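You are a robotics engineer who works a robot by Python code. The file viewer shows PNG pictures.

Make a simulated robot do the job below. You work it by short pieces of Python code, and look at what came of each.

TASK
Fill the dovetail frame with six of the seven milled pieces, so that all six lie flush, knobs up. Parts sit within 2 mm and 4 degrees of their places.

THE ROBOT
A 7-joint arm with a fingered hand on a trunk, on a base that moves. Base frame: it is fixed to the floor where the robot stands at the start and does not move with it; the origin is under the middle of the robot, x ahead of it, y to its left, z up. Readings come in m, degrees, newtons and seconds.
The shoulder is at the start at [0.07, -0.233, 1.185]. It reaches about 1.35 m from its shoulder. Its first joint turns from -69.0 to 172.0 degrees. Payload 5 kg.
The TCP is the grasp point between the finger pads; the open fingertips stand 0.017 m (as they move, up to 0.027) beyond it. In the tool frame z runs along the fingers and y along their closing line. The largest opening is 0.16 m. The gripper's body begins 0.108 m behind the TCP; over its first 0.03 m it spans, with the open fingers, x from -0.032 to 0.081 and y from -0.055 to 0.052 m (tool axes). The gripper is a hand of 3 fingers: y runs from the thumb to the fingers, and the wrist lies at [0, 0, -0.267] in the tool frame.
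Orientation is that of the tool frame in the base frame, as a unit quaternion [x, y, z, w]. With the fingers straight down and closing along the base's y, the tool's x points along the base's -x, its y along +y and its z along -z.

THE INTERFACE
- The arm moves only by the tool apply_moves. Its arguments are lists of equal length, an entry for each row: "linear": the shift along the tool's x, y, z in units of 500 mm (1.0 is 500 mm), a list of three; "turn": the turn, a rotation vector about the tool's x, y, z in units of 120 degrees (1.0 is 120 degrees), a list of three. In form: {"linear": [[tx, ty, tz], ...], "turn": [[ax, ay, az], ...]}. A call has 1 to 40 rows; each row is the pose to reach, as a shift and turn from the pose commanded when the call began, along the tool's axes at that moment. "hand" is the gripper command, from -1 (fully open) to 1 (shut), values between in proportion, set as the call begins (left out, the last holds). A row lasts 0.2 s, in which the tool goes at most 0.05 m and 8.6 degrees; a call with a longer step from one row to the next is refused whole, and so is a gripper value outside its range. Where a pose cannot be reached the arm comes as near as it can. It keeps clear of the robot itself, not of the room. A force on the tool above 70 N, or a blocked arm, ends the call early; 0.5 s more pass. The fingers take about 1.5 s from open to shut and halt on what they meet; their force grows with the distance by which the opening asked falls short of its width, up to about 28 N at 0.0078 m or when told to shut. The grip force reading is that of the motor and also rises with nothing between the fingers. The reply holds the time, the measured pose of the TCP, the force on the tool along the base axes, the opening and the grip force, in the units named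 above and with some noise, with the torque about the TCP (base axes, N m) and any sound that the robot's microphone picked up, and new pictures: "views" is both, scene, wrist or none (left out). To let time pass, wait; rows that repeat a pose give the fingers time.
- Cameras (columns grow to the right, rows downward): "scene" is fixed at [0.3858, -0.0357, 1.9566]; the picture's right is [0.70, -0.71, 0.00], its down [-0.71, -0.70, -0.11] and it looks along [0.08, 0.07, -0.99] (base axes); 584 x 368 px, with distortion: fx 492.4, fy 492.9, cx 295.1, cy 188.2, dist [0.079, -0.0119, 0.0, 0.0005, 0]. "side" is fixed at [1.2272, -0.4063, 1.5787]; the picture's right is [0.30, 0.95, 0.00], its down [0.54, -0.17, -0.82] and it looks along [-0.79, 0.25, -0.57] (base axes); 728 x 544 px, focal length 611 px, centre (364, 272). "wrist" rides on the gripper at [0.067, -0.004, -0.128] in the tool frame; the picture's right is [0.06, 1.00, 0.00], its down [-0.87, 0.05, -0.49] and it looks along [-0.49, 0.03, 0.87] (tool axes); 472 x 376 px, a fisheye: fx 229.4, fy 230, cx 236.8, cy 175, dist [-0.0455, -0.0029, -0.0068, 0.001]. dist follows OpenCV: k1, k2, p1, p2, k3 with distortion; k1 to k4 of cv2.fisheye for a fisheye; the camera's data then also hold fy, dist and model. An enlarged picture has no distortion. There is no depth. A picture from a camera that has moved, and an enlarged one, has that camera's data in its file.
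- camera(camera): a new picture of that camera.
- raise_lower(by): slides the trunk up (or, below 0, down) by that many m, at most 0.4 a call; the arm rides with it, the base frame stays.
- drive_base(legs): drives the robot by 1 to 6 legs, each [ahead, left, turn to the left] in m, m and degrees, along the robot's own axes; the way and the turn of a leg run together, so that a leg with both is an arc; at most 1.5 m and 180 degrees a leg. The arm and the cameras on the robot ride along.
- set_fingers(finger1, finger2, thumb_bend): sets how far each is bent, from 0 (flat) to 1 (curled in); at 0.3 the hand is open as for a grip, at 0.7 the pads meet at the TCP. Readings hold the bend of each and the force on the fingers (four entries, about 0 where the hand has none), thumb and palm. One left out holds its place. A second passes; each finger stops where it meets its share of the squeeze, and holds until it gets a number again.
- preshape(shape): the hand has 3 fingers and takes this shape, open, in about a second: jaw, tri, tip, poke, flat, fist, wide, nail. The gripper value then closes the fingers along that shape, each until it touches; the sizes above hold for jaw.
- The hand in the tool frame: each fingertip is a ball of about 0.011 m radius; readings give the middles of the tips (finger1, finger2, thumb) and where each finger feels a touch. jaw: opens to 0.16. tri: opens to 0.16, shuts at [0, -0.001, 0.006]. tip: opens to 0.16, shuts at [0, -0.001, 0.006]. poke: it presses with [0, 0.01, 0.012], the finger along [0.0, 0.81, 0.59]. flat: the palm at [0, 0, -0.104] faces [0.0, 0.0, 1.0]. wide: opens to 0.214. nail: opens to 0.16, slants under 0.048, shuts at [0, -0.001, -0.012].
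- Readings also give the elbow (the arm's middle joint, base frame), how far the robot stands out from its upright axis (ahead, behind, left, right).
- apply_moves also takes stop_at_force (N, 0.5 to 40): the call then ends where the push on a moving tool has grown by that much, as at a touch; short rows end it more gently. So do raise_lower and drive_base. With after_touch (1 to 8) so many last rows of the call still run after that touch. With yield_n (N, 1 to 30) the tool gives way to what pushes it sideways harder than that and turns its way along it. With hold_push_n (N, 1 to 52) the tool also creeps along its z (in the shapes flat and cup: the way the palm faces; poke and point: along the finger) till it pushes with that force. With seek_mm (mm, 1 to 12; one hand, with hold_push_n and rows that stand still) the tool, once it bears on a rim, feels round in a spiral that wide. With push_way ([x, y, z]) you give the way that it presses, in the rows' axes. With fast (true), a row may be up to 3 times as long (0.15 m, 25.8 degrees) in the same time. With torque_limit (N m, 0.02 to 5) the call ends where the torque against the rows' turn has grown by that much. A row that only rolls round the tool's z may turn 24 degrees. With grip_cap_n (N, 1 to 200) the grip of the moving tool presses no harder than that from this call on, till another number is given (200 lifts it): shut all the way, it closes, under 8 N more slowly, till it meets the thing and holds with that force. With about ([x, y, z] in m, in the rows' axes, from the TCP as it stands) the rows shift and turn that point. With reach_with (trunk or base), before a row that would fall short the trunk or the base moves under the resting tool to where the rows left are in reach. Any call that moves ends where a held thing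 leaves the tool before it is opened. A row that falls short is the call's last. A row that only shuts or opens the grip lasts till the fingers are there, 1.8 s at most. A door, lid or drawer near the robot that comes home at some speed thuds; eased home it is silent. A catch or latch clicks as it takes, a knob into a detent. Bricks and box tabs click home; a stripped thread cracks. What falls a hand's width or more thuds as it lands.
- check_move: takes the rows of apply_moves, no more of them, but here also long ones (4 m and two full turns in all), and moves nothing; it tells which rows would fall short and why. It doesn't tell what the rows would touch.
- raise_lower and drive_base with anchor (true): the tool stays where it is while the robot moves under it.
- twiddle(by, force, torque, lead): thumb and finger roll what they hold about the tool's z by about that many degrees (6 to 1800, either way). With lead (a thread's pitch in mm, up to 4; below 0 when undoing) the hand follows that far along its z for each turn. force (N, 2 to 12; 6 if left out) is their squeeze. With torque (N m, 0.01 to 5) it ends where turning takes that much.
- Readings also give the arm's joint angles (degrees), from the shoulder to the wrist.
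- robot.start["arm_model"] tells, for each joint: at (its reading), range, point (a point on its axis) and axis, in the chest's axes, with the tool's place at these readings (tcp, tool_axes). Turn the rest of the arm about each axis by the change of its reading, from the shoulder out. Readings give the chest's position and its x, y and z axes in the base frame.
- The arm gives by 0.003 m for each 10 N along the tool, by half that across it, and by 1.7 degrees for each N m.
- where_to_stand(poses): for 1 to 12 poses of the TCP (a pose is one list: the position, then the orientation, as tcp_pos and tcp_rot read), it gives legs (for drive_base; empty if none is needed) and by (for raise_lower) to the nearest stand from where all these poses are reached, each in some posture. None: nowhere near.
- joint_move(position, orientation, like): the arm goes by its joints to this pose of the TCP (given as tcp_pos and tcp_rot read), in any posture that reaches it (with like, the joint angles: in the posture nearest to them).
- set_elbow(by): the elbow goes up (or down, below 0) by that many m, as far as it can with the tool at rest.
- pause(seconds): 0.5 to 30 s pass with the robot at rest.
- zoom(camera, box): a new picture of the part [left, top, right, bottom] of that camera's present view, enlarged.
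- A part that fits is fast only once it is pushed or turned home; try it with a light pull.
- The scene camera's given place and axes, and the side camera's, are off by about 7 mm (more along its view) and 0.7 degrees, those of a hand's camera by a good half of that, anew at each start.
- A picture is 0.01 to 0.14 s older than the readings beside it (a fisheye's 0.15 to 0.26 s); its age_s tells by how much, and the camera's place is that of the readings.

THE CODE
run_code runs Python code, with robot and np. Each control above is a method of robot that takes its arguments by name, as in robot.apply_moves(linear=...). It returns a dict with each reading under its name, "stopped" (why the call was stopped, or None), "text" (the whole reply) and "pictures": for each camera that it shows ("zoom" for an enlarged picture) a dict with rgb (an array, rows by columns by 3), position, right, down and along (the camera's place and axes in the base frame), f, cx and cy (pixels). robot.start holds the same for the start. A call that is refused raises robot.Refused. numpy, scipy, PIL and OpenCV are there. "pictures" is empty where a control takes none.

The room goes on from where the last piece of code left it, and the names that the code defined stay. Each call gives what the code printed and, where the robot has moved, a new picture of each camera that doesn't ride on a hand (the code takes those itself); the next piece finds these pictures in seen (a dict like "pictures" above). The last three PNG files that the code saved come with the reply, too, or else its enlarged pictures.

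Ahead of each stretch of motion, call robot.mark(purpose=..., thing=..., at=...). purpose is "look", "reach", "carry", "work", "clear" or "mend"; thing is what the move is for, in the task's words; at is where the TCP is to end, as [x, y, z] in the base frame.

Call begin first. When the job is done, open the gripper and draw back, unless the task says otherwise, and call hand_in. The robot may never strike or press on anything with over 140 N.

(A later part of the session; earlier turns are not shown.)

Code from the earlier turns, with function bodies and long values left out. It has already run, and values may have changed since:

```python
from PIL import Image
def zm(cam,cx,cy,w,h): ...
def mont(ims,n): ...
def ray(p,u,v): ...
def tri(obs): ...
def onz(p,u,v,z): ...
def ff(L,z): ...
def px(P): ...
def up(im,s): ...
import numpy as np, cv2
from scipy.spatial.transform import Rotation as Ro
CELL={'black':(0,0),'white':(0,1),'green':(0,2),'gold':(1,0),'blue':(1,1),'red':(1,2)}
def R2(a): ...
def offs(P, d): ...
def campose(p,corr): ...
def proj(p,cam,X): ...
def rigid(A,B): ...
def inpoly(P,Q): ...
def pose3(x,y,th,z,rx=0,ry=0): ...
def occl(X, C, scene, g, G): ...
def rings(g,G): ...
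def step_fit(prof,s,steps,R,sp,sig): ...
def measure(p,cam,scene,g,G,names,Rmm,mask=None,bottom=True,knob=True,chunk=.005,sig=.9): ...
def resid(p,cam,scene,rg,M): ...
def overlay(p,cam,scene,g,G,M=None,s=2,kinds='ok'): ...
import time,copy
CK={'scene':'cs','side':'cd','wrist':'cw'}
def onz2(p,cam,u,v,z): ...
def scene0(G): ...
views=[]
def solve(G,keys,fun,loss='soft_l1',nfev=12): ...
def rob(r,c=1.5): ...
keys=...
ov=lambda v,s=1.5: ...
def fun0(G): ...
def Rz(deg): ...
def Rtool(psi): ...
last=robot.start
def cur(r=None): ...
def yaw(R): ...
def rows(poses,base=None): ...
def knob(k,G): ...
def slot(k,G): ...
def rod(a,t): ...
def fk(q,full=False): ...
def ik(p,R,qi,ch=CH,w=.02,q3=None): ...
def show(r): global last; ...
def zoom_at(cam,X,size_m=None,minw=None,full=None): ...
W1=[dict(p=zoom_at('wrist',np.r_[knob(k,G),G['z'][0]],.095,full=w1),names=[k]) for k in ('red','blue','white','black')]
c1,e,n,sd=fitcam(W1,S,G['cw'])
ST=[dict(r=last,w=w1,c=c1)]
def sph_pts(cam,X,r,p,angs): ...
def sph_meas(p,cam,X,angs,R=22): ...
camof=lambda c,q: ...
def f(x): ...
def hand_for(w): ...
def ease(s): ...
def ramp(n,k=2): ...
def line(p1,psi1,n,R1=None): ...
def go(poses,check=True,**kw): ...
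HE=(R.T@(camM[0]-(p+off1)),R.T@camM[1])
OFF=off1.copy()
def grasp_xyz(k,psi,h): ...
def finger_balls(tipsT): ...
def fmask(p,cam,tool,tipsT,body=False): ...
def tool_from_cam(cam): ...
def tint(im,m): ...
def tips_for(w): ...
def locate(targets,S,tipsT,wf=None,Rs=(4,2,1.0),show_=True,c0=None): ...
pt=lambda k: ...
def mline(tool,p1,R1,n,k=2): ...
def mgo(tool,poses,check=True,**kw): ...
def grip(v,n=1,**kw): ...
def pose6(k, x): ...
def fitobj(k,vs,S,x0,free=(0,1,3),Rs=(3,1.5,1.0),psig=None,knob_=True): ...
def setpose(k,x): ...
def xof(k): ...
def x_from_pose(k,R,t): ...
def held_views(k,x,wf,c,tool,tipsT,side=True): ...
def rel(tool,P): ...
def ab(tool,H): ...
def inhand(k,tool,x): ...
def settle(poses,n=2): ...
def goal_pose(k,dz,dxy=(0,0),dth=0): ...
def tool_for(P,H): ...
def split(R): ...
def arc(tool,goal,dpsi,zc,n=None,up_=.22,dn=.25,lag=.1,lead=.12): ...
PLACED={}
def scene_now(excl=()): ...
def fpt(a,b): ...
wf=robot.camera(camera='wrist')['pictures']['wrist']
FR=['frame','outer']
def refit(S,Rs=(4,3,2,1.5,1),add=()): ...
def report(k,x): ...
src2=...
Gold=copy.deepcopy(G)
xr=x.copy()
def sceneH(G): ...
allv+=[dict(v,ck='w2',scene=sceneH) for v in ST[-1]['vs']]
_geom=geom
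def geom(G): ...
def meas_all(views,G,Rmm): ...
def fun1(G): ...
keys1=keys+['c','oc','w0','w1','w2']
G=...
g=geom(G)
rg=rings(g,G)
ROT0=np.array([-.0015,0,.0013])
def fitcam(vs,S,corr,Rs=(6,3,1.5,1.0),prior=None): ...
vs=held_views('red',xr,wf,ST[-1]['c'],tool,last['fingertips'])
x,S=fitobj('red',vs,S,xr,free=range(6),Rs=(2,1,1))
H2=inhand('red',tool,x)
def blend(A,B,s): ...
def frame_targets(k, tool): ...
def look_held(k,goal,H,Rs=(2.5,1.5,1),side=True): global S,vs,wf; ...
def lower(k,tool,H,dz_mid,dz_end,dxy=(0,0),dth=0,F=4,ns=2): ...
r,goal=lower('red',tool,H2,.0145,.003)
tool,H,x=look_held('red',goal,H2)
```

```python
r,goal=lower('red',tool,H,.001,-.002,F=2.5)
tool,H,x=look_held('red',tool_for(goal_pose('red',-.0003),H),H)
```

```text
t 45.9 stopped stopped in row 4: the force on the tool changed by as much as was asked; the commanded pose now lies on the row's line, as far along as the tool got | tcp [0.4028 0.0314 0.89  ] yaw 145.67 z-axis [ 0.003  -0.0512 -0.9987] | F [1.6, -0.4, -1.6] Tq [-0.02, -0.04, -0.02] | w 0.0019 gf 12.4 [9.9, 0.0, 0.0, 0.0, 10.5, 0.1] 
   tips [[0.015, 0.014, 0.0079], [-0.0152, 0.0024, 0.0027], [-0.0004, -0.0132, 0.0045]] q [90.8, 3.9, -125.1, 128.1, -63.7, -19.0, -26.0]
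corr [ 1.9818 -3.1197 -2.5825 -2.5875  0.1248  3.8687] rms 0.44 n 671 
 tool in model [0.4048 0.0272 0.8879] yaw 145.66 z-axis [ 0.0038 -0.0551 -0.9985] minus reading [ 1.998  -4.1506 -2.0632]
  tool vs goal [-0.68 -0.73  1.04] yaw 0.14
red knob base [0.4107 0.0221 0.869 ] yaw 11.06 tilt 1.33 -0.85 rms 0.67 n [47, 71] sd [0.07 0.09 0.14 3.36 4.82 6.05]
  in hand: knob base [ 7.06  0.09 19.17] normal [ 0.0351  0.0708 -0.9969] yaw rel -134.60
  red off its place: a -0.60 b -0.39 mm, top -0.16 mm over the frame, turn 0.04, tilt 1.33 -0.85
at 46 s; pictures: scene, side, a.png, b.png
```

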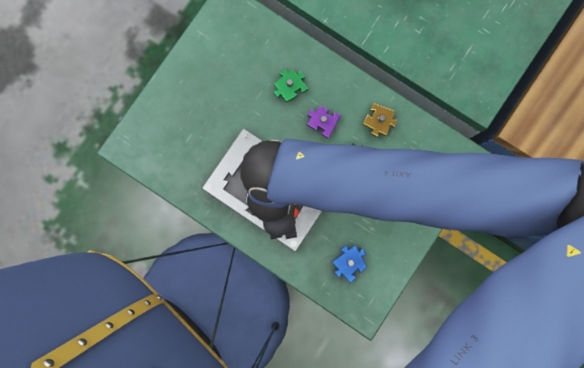

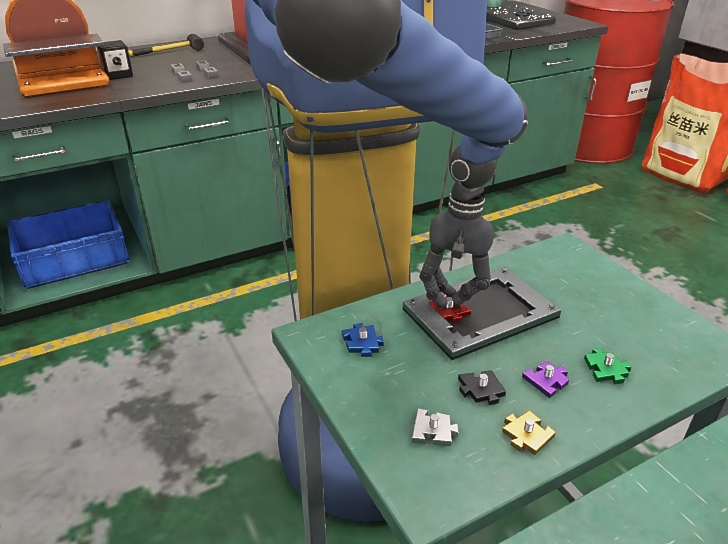

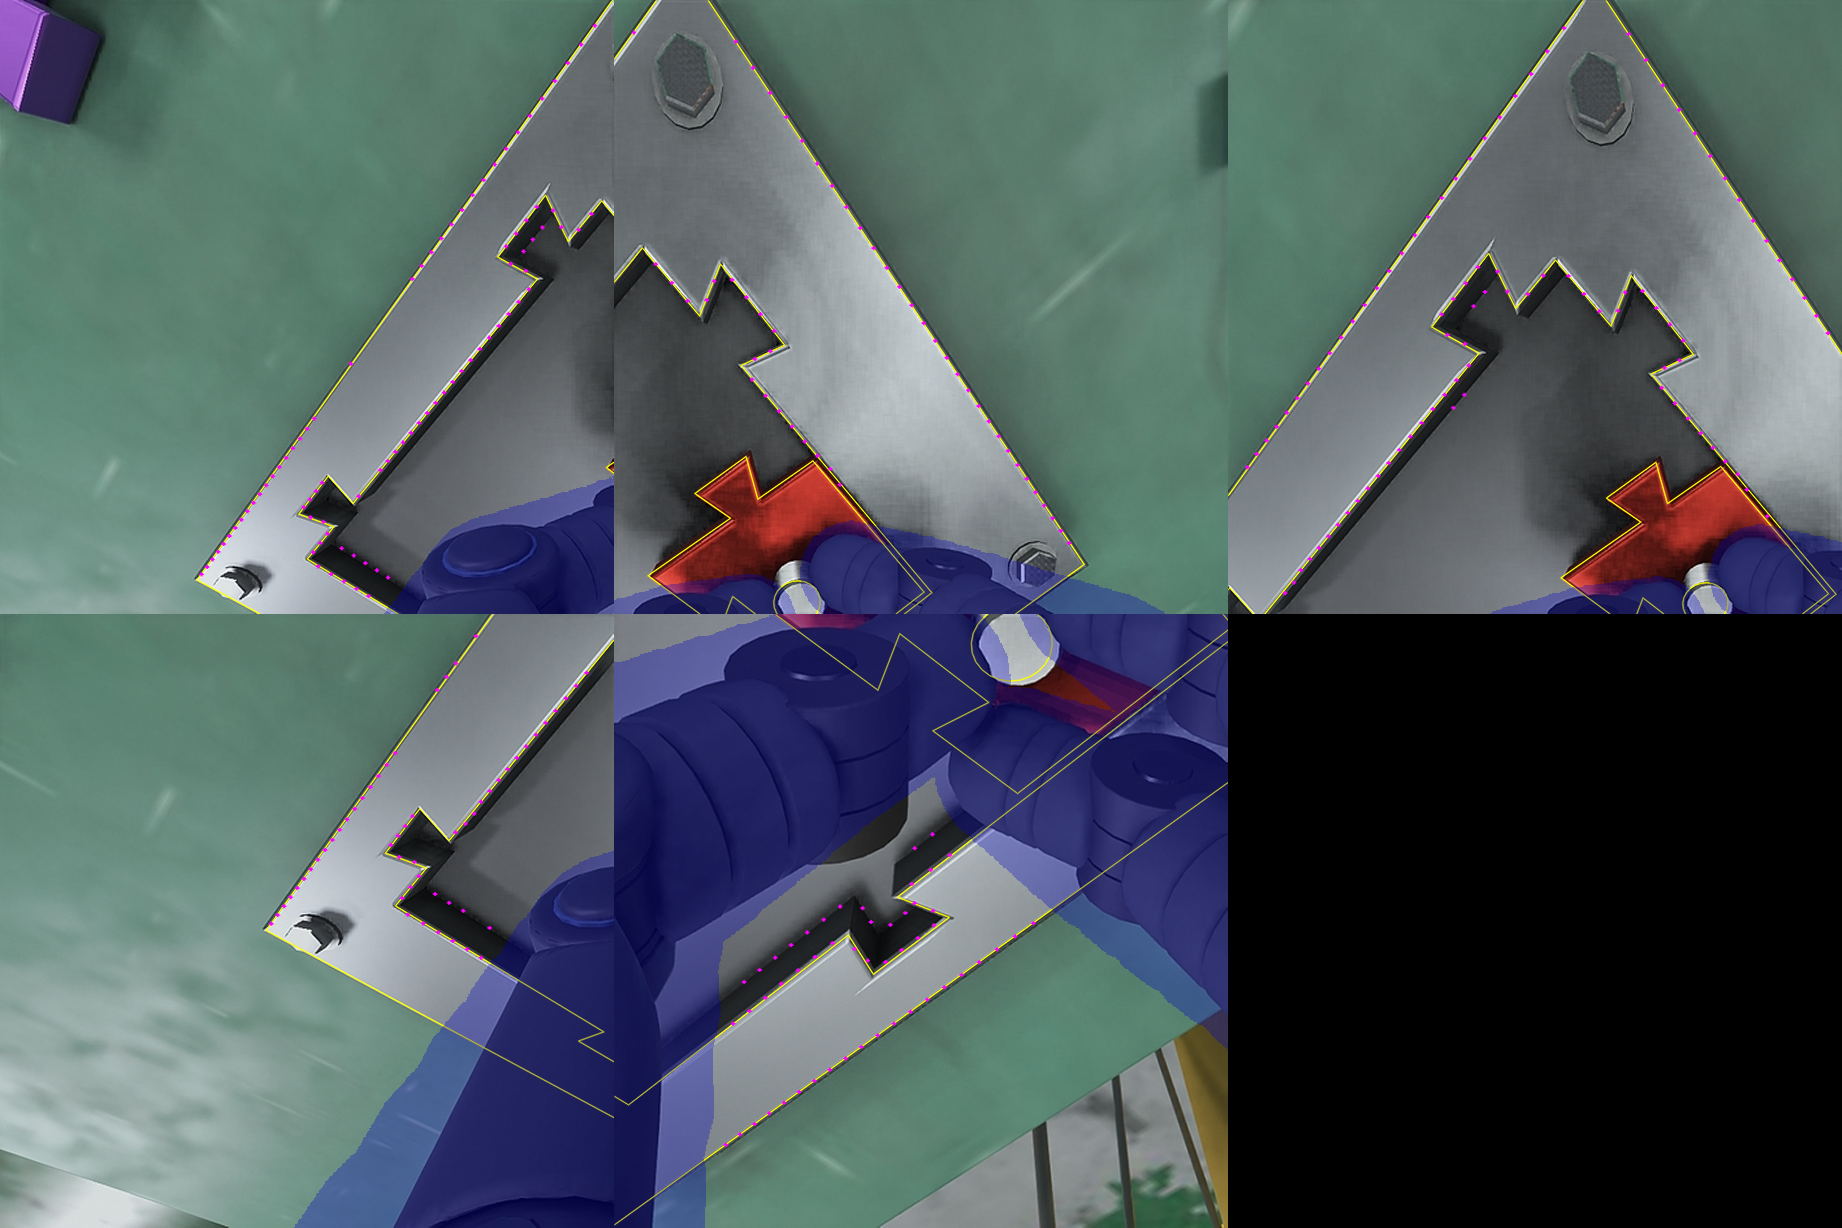

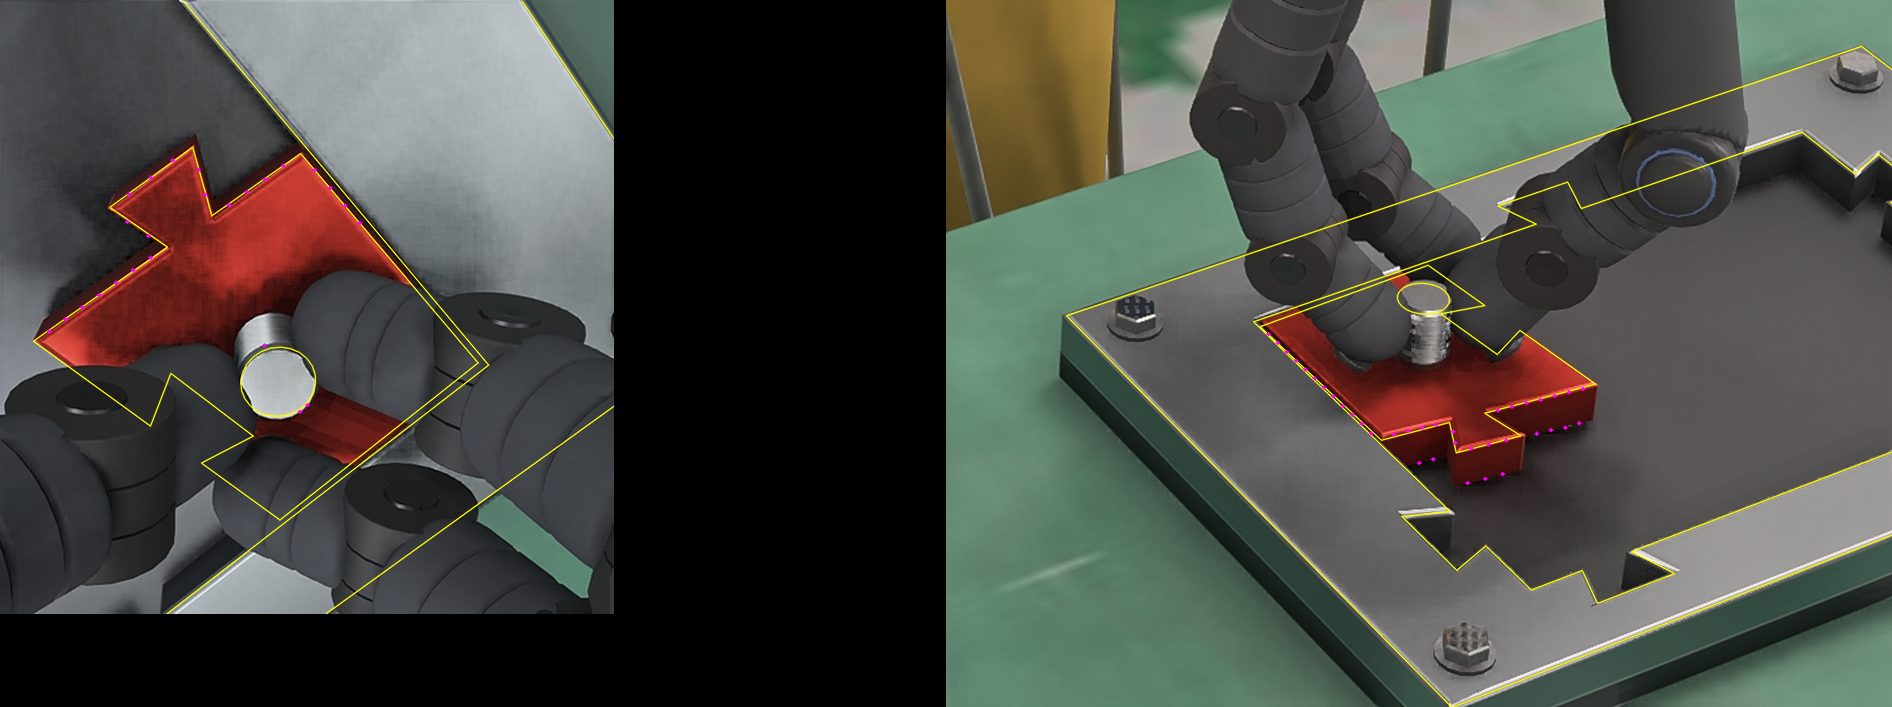

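```python
robot.mark(purpose='clear',thing='red piece',at=(cur()[0]+[0,0,.04]).tolist())
r=grip(hand_for(.022),n=2)
def look_placed(k,tool,x,others=(),side=True,Rs=(3,1.5,1,1),free=(0,1,3)):
    global wf,vs,S
    wf=robot.camera(camera='wrist')['pictures']['wrist']
    x0=np.r_[x[:2],ZP,x[3],0,0];S=scene_now([k]);S[k]=pose6(k,x0)
    camE=(tool[0]+tool[1]@HE[0],tool[1]@HE[1]);nom=campose(wf,np.zeros(6))
    tool=locate(frame_targets(k,tool),S,last['fingertips'],wf=wf,Rs=(2.5,1.5,1),c0=np.r_[nom[1].T@(camE[0]-nom[0]),ROT0],show_=False)
    vs=held_views(k,x0,wf,ST[-1]['c'],tool,last['fingertips'],side=side)
    x,S=fitobj(k,vs,S,x0,free=free,Rs=Rs);report(k,x);PLACED[k]=x
    Image.fromarray(mont([overlay(v['p'],v['cam'],S,g,G,v['M'],1.3) for v in vs],2)).save('b.png')
    return tool,x
ZP=G['z'][1]
tool,x=look_placed('red',tool,x,free=range(6))
```

```text
t 47.5 stopped None | tcp [0.4025 0.0316 0.8904] yaw 145.67 z-axis [ 0.003  -0.0512 -0.9987] | F [-0.7, 0.4, -0.3] Tq [0.02, -0.03, 0.01] | w 0.025 gf 0.2 [0.0, 0.1, 0.1, 0.0, 0.3, 0.1] 
   tips [[0.0153, 0.0223, 0.0067], [-0.0153, 0.0213, 0.0054], [-0.0004, -0.0258, 0.0047]] q [90.8, 3.9, -125.0, 128.2, -63.7, -19.0, -26.0]
corr [ 1.7563 -2.8382 -2.2907 -1.5867 -0.2653  3.7364] rms 0.46 n 695 
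 tool in model [0.4044 0.0277 0.8881] yaw 145.64 z-axis [ 0.0048 -0.0551 -0.9985] minus reading [ 1.9204 -3.8582 -2.2634]
red knob base [0.4106 0.0225 0.8698] yaw 11.47 tilt -0.17 0.56 rms 0.61 n [84, 79] sd [0.06 0.06 0.09 2.57 3.31 4.1 ]
  red off its place: a -0.59 b -0.01 mm, top 0.55 mm over the frame, turn 0.45, tilt -0.17 0.56
at 48 s; pictures: scene, side, b.png
```

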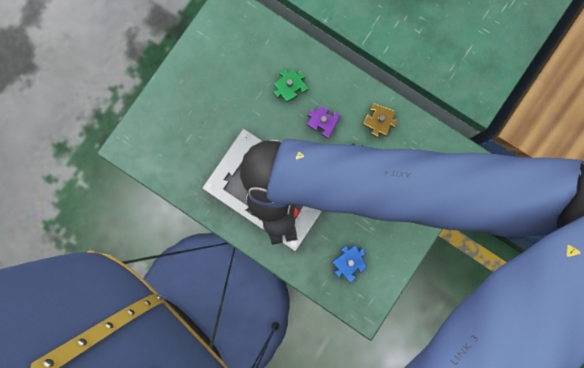

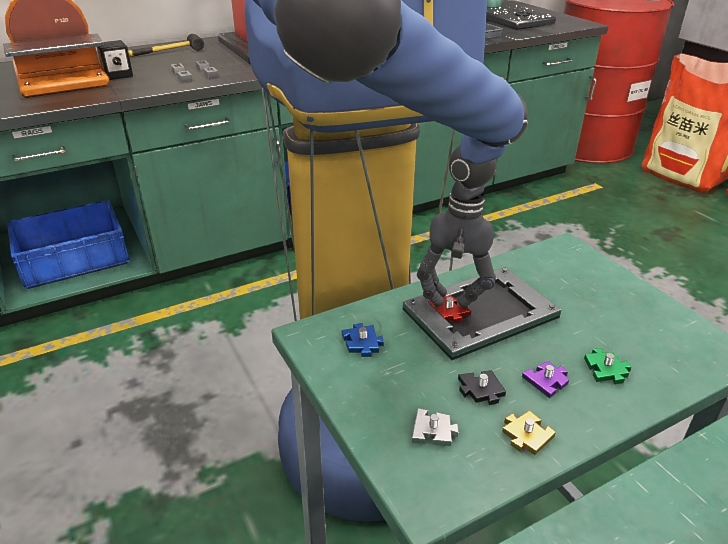

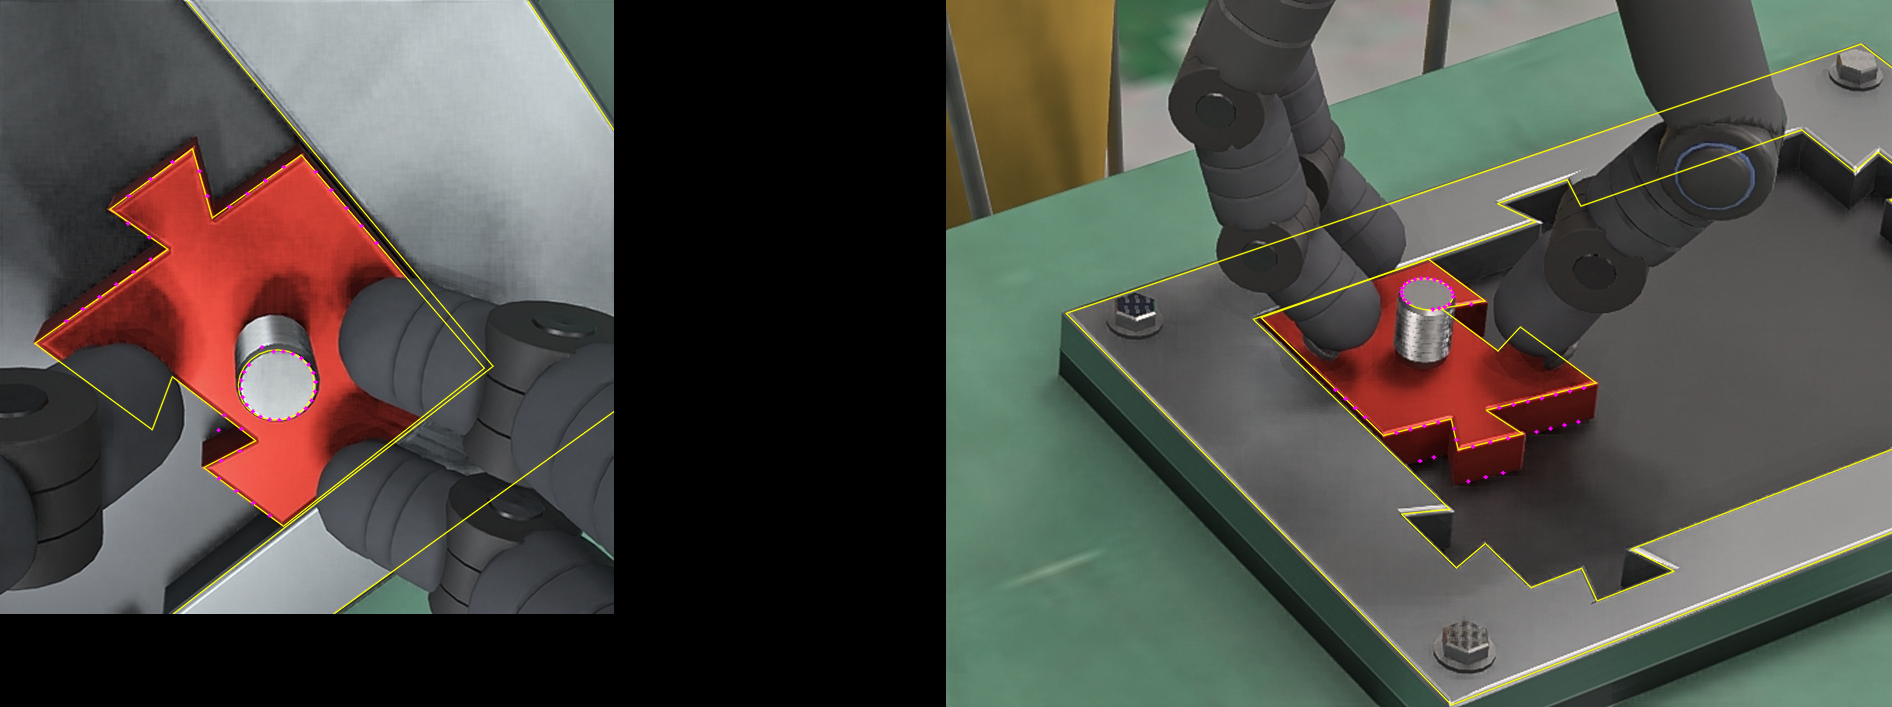

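```python
KT=np.array([.0079,0,0]);GH=.0186;PINCH_TURN=3.9
def pick_tool(k,psi,h):
    R=Rtool(psi);return np.r_[knob(k,G),G['z'][0]+h]-R@KT,R
def dturn(k): return (np.degrees(G['pframe'][2]-G['p'+k][2])+180)%360-180
def look_pick(k,goal,Rs=(4,2.5,1.5,1)):
    global wf,S
    wf=robot.camera(camera='wrist')['pictures']['wrist'];S=scene_now()
    camE=(goal[0]+goal[1]@HE[0],goal[1]@HE[1]);nom=campose(wf,np.zeros(6));m=fmask(wf,camE,goal,last['fingertips'])
    tg=[pt(k)]
    for o in CELL:
        if o!=k and o not in PLACED:
            u=proj(wf,camE,pt(o)[1][None])[0]
            if 20<u[1]<300 and np.hypot(u[0]-237,u[1]-175)<205 and not m[int(u[1]),int(u[0])]: tg.append(pt(o))
    tool=locate(tg[:3],S,last['fingertips'],wf=wf,Rs=Rs,c0=np.r_[nom[1].T@(camE[0]-nom[0]),ROT0])
    kb=tool[1].T@(np.r_[knob(k,G),G['z'][0]]-tool[0]);print('  knob in tool',(kb*1e3).round(2));return tool,kb
def to_pick(k,tool,psi,dpsi):
    goal=pick_tool(k,psi,.039)
    robot.mark(purpose='reach',thing=k+' piece',at=(pick_tool(k,psi,GH)[0]-OFF).tolist())
    D=np.linalg.norm(goal[0][:2]-tool[0][:2]);n=int(max(abs(dpsi)/8.2+5,D/.024+6,12))
    P=arc(tool,goal,dpsi,.925,n=n,up_=4/n,dn=4/n,lag=3/n,lead=1.5/n)
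    # no turning until the tips are over the knob
    psi0,t0=split(tool[1]);psi1=psi0+dpsi+((psi-psi0-dpsi+180)%360-180);sr=np.r_[0,0,ramp(n-2,2)]
    P=[(p,Rtool(psi0+(psi1-psi0)*s)@Ro.from_rotvec(t0*(1-s)).as_matrix()) for (p,_),s in zip(P,sr)]
    r=mgo(tool,settle(P,2));return goal
psi=145-dturn('green')+PINCH_TURN;print(psi)
goal=to_pick('green',tool,psi,psi-145.6)
tool,kb=look_pick('green',goal)
```

```text
221.78791482141443
t 51.4 stopped None | tcp [0.6193 0.2187 0.9012] yaw -138.31 z-axis [-0.0014  0.0037 -1.    ] | F [0.7, -0.1, -0.1] Tq [0.0, 0.02, 0.02] | w 0.0223 gf 0.1 [0.0, 0.1, 0.0, 0.0, 0.0, 0.1] 
   tips [[0.0153, 0.0223, 0.0067], [-0.0153, 0.0213, 0.0054], [0.0001, -0.0233, 0.0048]] q [97.2, -7.9, -125.6, 94.7, -52.9, 4.1, -119.9]
corr [ 2.0458 -0.0129 -1.7823 -2.731   0.6057  0.1119] rms 0.67 n 87 
 tool in model [0.6206 0.2154 0.9012] yaw -138.14 z-axis [ 0.0023  0.0032 -1.    ] minus reading [ 1.2821 -3.3122 -0.0454]
  knob in tool [ 7.65 -0.16 39.7 ]
at 51 s; pictures: scene, side, a.png
```

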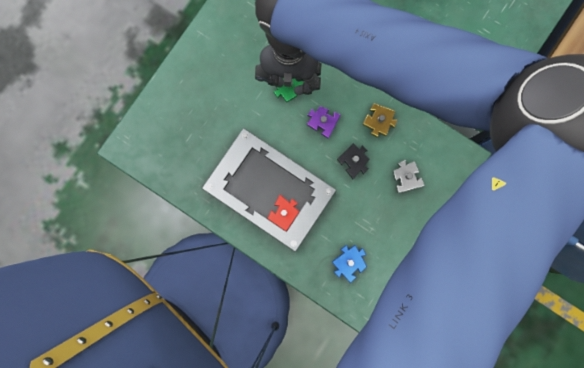

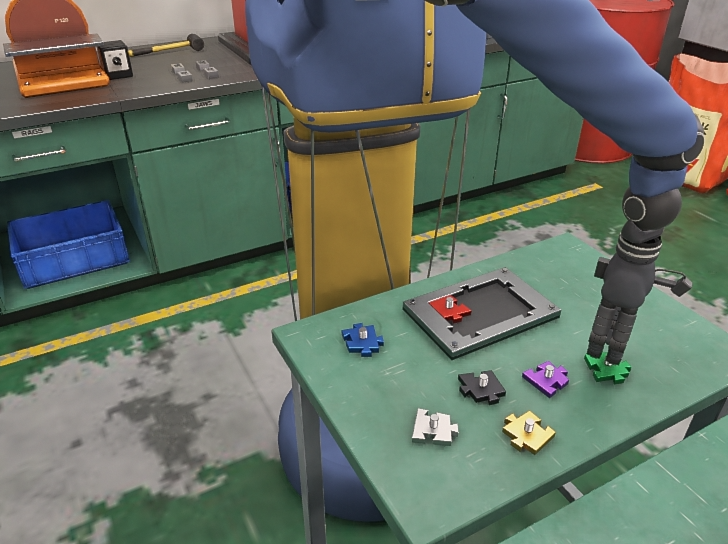

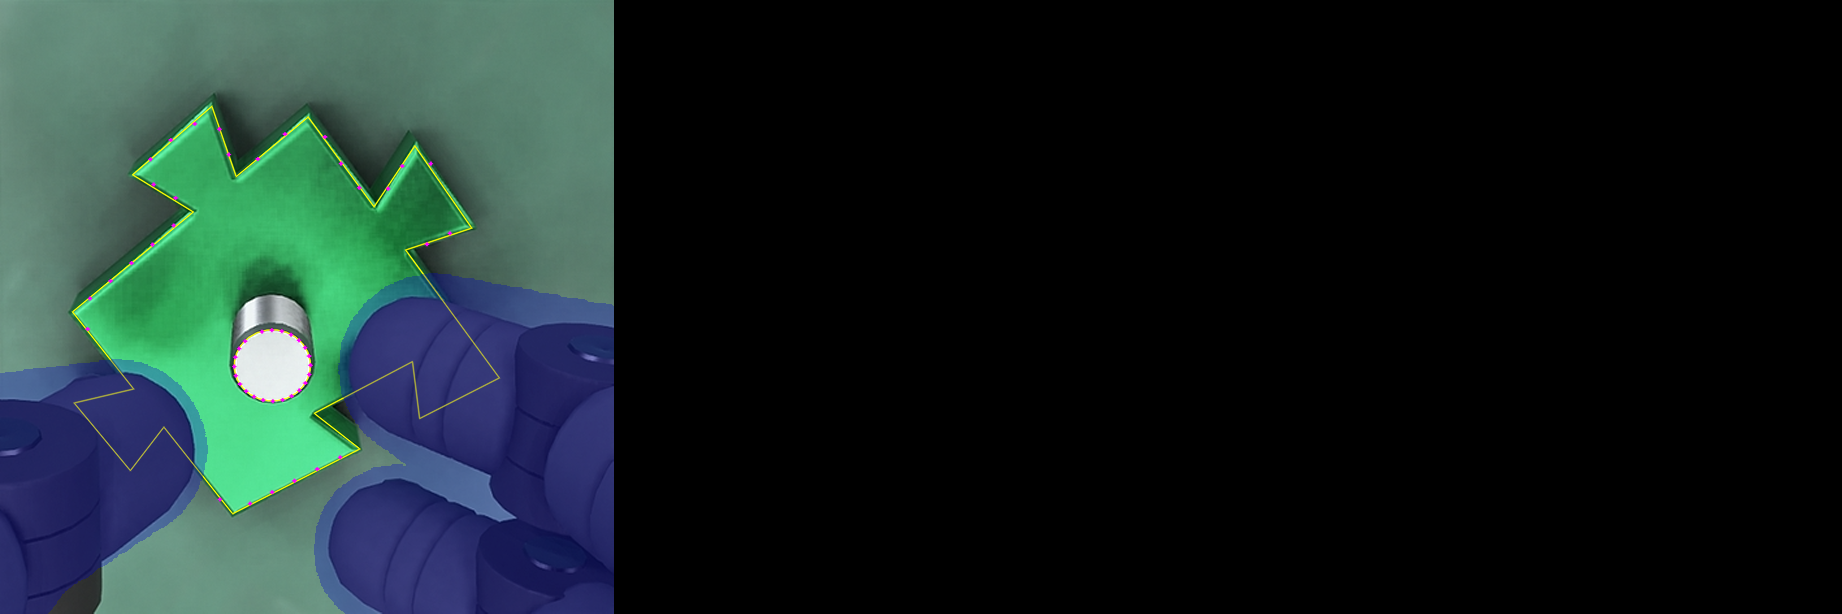

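```python
def vis_frame(tool,n=3):
    cam=(tool[0]+tool[1]@HE[0],tool[1]@HE[1]);p=wf;m=fmask(p,cam,tool,last['fingertips']);out=[]
    for a,b in [(.06,.09),(.06,0),(.06,-.09),(-.06,-.09),(-.06,.09)]:
        Q=np.array([fpt(a+i,b+j) for i in (-.02,0,.02) for j in (-.025,0,.025)]);u=proj(p,cam,Q)
        ok=(u[:,1]>5)&(u[:,1]<315)&(np.hypot(u[:,0]-237,u[:,1]-175)<225);ui=np.clip(u.astype(int),0,[471,375]);ok&=~m[ui[:,1],ui[:,0]]
        out.append((ok.sum(),(FR,fpt(a,b),.11)))
    out.sort(key=lambda t:-t[0]);return [t[1] for t in out[:n] if t[0]>=4]
tool=refit(scene_now(),Rs=(3,2,1.5,1),add=vis_frame(tool))
kb=tool[1].T@(np.r_[knob('green',G),G['z'][0]]-tool[0]);print(kb*1e3)
def check_placed(ks,cams=('scene','side'),save='b.png',free=(0,1,3),mask_tool=None):
    ims=[]
    for k in ks:
        x0=np.r_[PLACED[k][:2],ZP,PLACED[k][3],0,0];vs=[]
        for c in cams:
            q=zoom_at(c,x0[:3]);v=dict(p=q,cam=campose(q,G[CK[c]]));vs.append(v)
            if mask_tool is not None: v['mask']=fmask(q,v['cam'],mask_tool,last['fingertips'],body=True)
        x,S=fitobj(k,vs,scene_now(),x0,free=free,Rs=(1.5,1,1));report(k,x);PLACED[k]=x
        ims.append(overlay(vs[0]['p'],vs[0]['cam'],S,g,G,vs[0]['M'],2)[130:620,330:830])
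    Image.fromarray(mont(ims,3)).save(save)
check_placed(['red'],free=(0,1,2,3))
```

```text
corr [ 1.9087  0.2728 -0.6072  0.0151  1.1759  1.438 ] rms 0.58 n 418 
 tool in model [0.6202 0.2151 0.9001] yaw -138.19 z-axis [ 0.0051  0.0043 -1.    ] minus reading [ 0.9148 -3.609  -1.1189]
[ 8.0132 -0.1783 38.648 ]
red knob base [0.4104 0.0228 0.8695] yaw 11.11 tilt 0.00 0.00 rms 0.52 n [144, 111] sd [0.05 0.04 0.06 1.99]
  red off its place: a -0.76 b 0.31 mm, top 0.25 mm over the frame, turn 0.09, tilt 0.00 0.00
at 51 s; pictures: a.png, b.png
```

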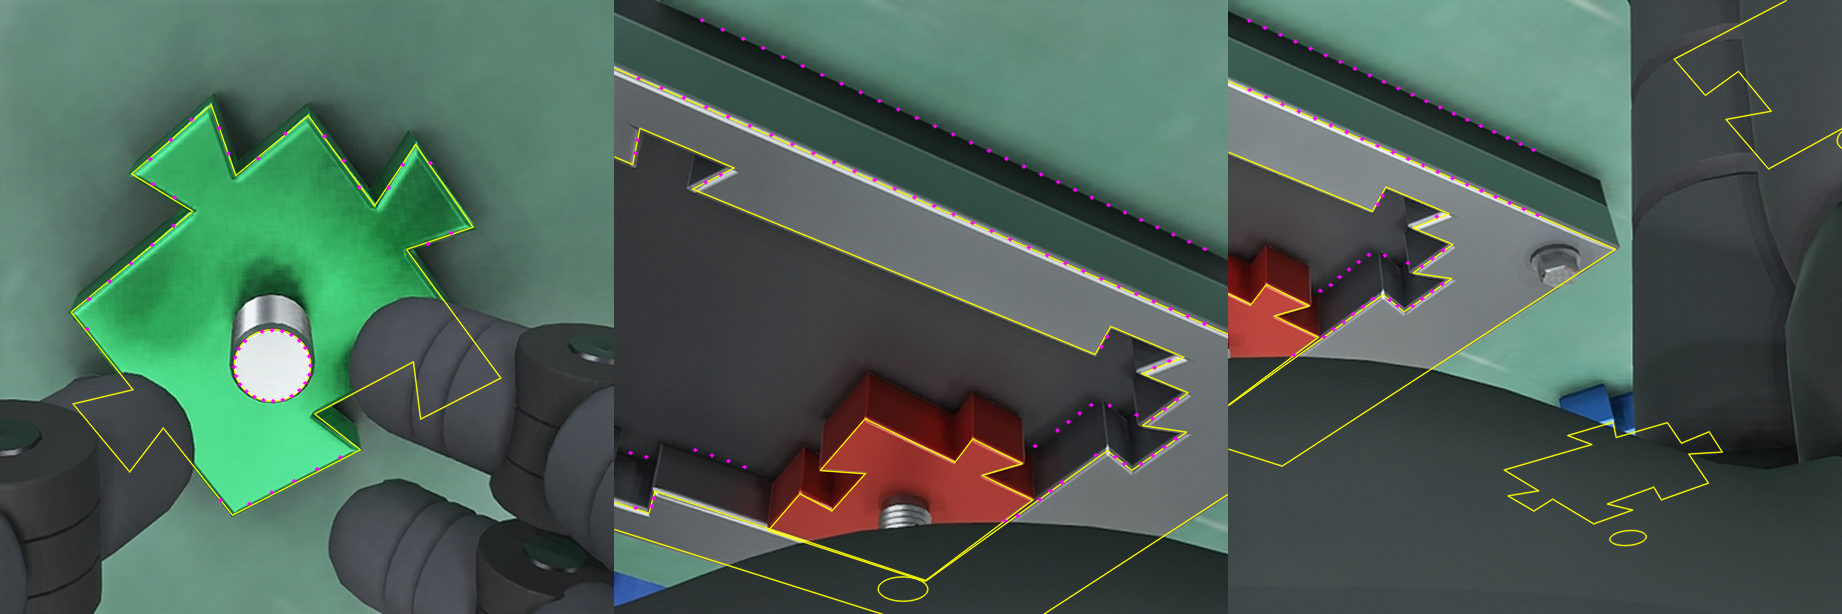

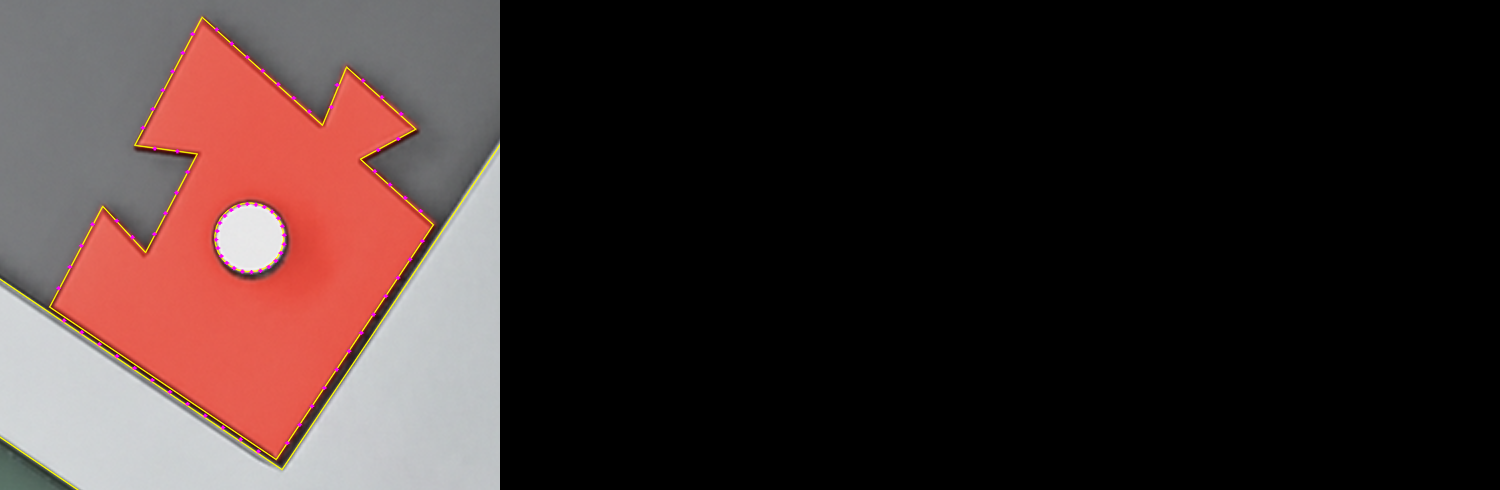

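```python
ZP=G['z'][1]+.00025
def look_pick(k,goal,Rs=(4,2.5,1.5,1),show_=True):
    global wf,S
    wf=robot.camera(camera='wrist')['pictures']['wrist'];S=scene_now()
    camE=(goal[0]+goal[1]@HE[0],goal[1]@HE[1]);nom=campose(wf,np.zeros(6));m=fmask(wf,camE,goal,last['fingertips'])
    tg=[pt(k)]
    for o in CELL:
        if o!=k and o not in PLACED:
            u=proj(wf,camE,pt(o)[1][None])[0]
            if 20<u[1]<300 and np.hypot(u[0]-237,u[1]-175)<205 and not m[int(u[1]),int(u[0])]: tg.append(pt(o))
    tool=locate(tg[:3]+vis_frame(goal,2),S,last['fingertips'],wf=wf,Rs=Rs,c0=np.r_[nom[1].T@(camE[0]-nom[0]),ROT0],show_=show_)
    kb=tool[1].T@(np.r_[knob(k,G),G['z'][0]]-tool[0]);print('  knob in tool',(kb*1e3).round(2));return tool,kb
def descend_pinch(k,tool):
    global vs,S,wf
    goal=(np.r_[knob(k,G),G['z'][0]+GH]-tool[1]@KT,tool[1])
    P=[(np.r_[(tool[0]+(goal[0]-tool[0])*min(1,2*s))[:2],tool[0][2]+(goal[0][2]-tool[0][2])*s],tool[1]) for s in ramp(5,1)]
    r=mgo(tool,settle(P,2),stop_at_force=3)
    tool,kb=look_pick(k,goal,Rs=(2,1.5,1),show_=False)
    if abs(kb[0]-KT[0])>.0014 or abs(kb[1])>.0015 or kb[2]>.0200: return tool,None
    r=grip(1.0,n=2,grip_cap_n=12);print('  touch',r.get('touch'))
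    wf=robot.camera(camera='wrist')['pictures']['wrist']
    x0=xof(k);x0[3]+=np.radians(2.5);x0[:3]+=tool[1]@[0,.001,0]
    vs=held_views(k,x0,wf,ST[-1]['c'],tool,last['fingertips'])
    # the same camera place as before the pinch
    camM=(tool[0]+tool[1]@HE[0],tool[1]@HE[1]);vs[0]['cam']=camM
    x,S=fitobj(k,vs,scene_now(),x0,free=range(6),Rs=(4,2,1,1),psig=[.003,.003,.0004,.1,.02,.02]);H=inhand(k,tool,x)
    print('  turned in the pinch by %.2f'%np.degrees(x[3]-G['p'+k][2]))
    Image.fromarray(mont([overlay(v['p'],v['cam'],S,g,G,v['M'],1.3) for v in vs],2)).save('b.png')
    return tool,H
tool,H0=descend_pinch('green',tool)
```

```text
t 53.0 stopped None | tcp [0.6189 0.2196 0.8847] yaw -138.31 z-axis [-0.0007  0.0019 -1.    ] | F [0.3, -0.9, 0.6] Tq [-0.02, 0.02, -0.03] | w 0.0223 gf 0.1 [0.0, 0.0, 0.0, 0.0, 0.0, 0.1] 
   tips [[0.0153, 0.0223, 0.0067], [-0.0153, 0.0213, 0.0054], [0.0001, -0.0233, 0.0048]] q [95.9, -8.3, -126.4, 93.7, -52.4, 3.2, -120.3]
corr [2.7003 0.0626 1.3179 0.0286 0.5781 1.8351] rms 0.57 n 351 
 tool in model [0.62   0.2157 0.8821] yaw -138.28 z-axis [ 0.0061  0.0036 -1.    ] minus reading [ 1.0984 -3.9225 -2.6135]
  knob in tool [ 7.9   0.37 20.66]
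at 53 s; pictures: scene, side, 255_zoom.png, 256_zoom.png, 257_zoom.png
```

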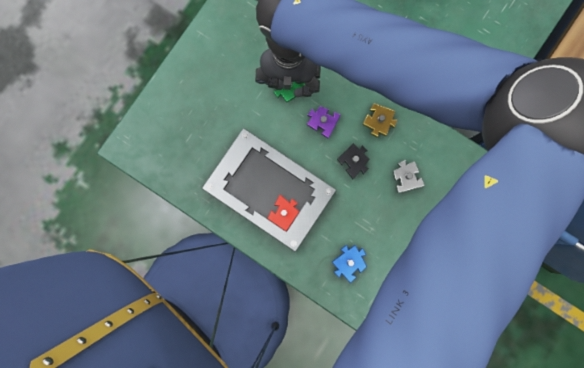

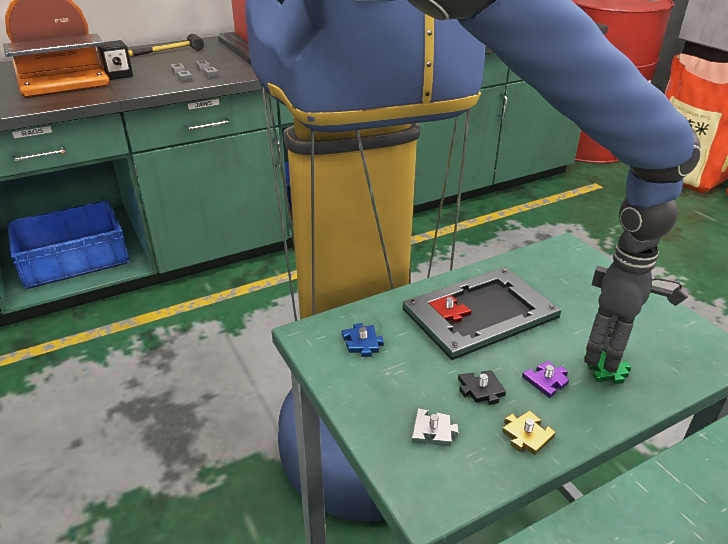

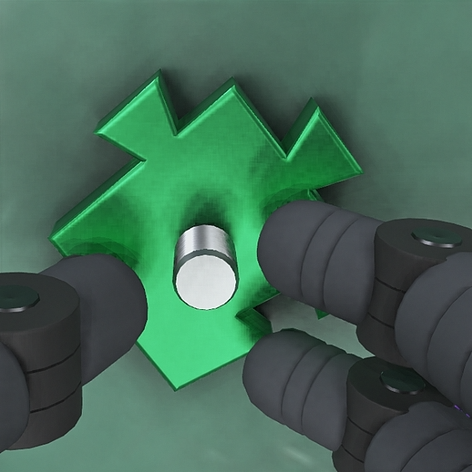

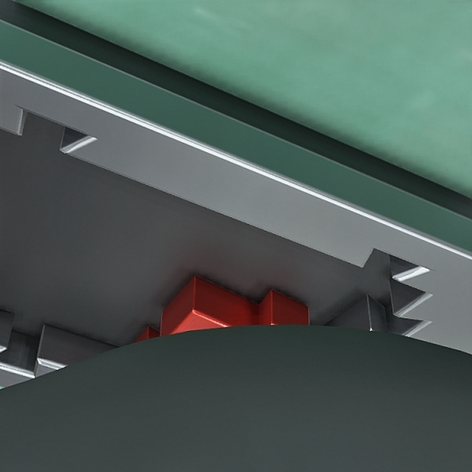

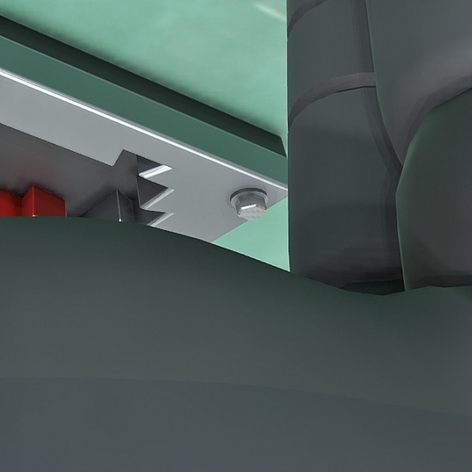

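```python
def pinch(k,tool,kb):
    global vs,S,wf
    dz=float(np.clip(kb[2]-GH-.0002,0,.003));dz=dz if dz>.0006 else 0
    goal=(tool[0]-[0,0,dz],tool[1])
    r=mgo(tool,[goal]*8,hand=1.0,grip_cap_n=12) if dz else grip(1.0,n=2,grip_cap_n=12)
    print('  touch',r.get('touch'),r.get('mean force'))
    wf=robot.camera(camera='wrist')['pictures']['wrist'];S=scene_now()
    camE=(goal[0]+goal[1]@HE[0],goal[1]@HE[1]);nom=campose(wf,np.zeros(6));c0=np.r_[nom[1].T@(camE[0]-nom[0]),ROT0]
    tg=[pt(o) for o in CELL if o!=k and o not in PLACED and any(v['names']==[o] for v in ST[-1]['vs'])]+vis_frame(goal,2)
    x0=xof(k);x0[3]+=np.radians(2.5);x0[:3]+=tool[1]@[0,.001,0]
    vs=held_views(k,x0,wf,c0,goal,last['fingertips'])
    x,S=fitobj(k,vs,S,x0,free=range(6),Rs=(4,2,1,1),psig=[.003,.003,.0004,.1,.02,.02]);H=inhand(k,goal,x)
    print('  turned in the pinch by %.2f'%np.degrees(x[3]-G['p'+k][2]))
    Image.fromarray(mont([overlay(v['p'],v['cam'],S,g,G,v['M'],1.3) for v in vs],2)).save('b.png')
    return goal,H
kb=tool[1].T@(np.r_[knob('green',G),G['z'][0]]-tool[0])
tool,H0=pinch('green',tool,kb)
```

```text
t 55.1 stopped None | tcp [0.6191 0.2204 0.8814] yaw -138.31 z-axis [-0.0007  0.0019 -1.    ] | F [0.2, -0.3, 0.1] Tq [0.02, 0.0, -0.03] | w 0.0036 gf 7.7 [5.1, 0.0, 0.1, 0.0, 5.1, 0.0] 
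   tips [[0.0147, 0.0134, 0.0064], [-0.015, 0.006, 0.0053], [0.0004, -0.0157, 0.0047]] q [95.7, -8.4, -126.5, 93.5, -52.4, 3.2, -120.4]
  touch [[0.0114, 0.006, 0.0072], None, [0.0051, -0.006, 0.0043]] [0.19, -0.5, 0.06]
green knob base [0.6256 0.2207 0.8614] yaw 85.86 tilt 0.07 0.76 rms 0.60 n [56, 89] sd [0.06 0.05 0.1  2.07 3.32 4.24]
  in hand: knob base [ 7.37 -0.05 18.86] normal [ 0.0161  0.0112 -0.9998] yaw rel -135.86
  turned in the pinch by 1.95
at 55 s; pictures: scene, side, b.png
```

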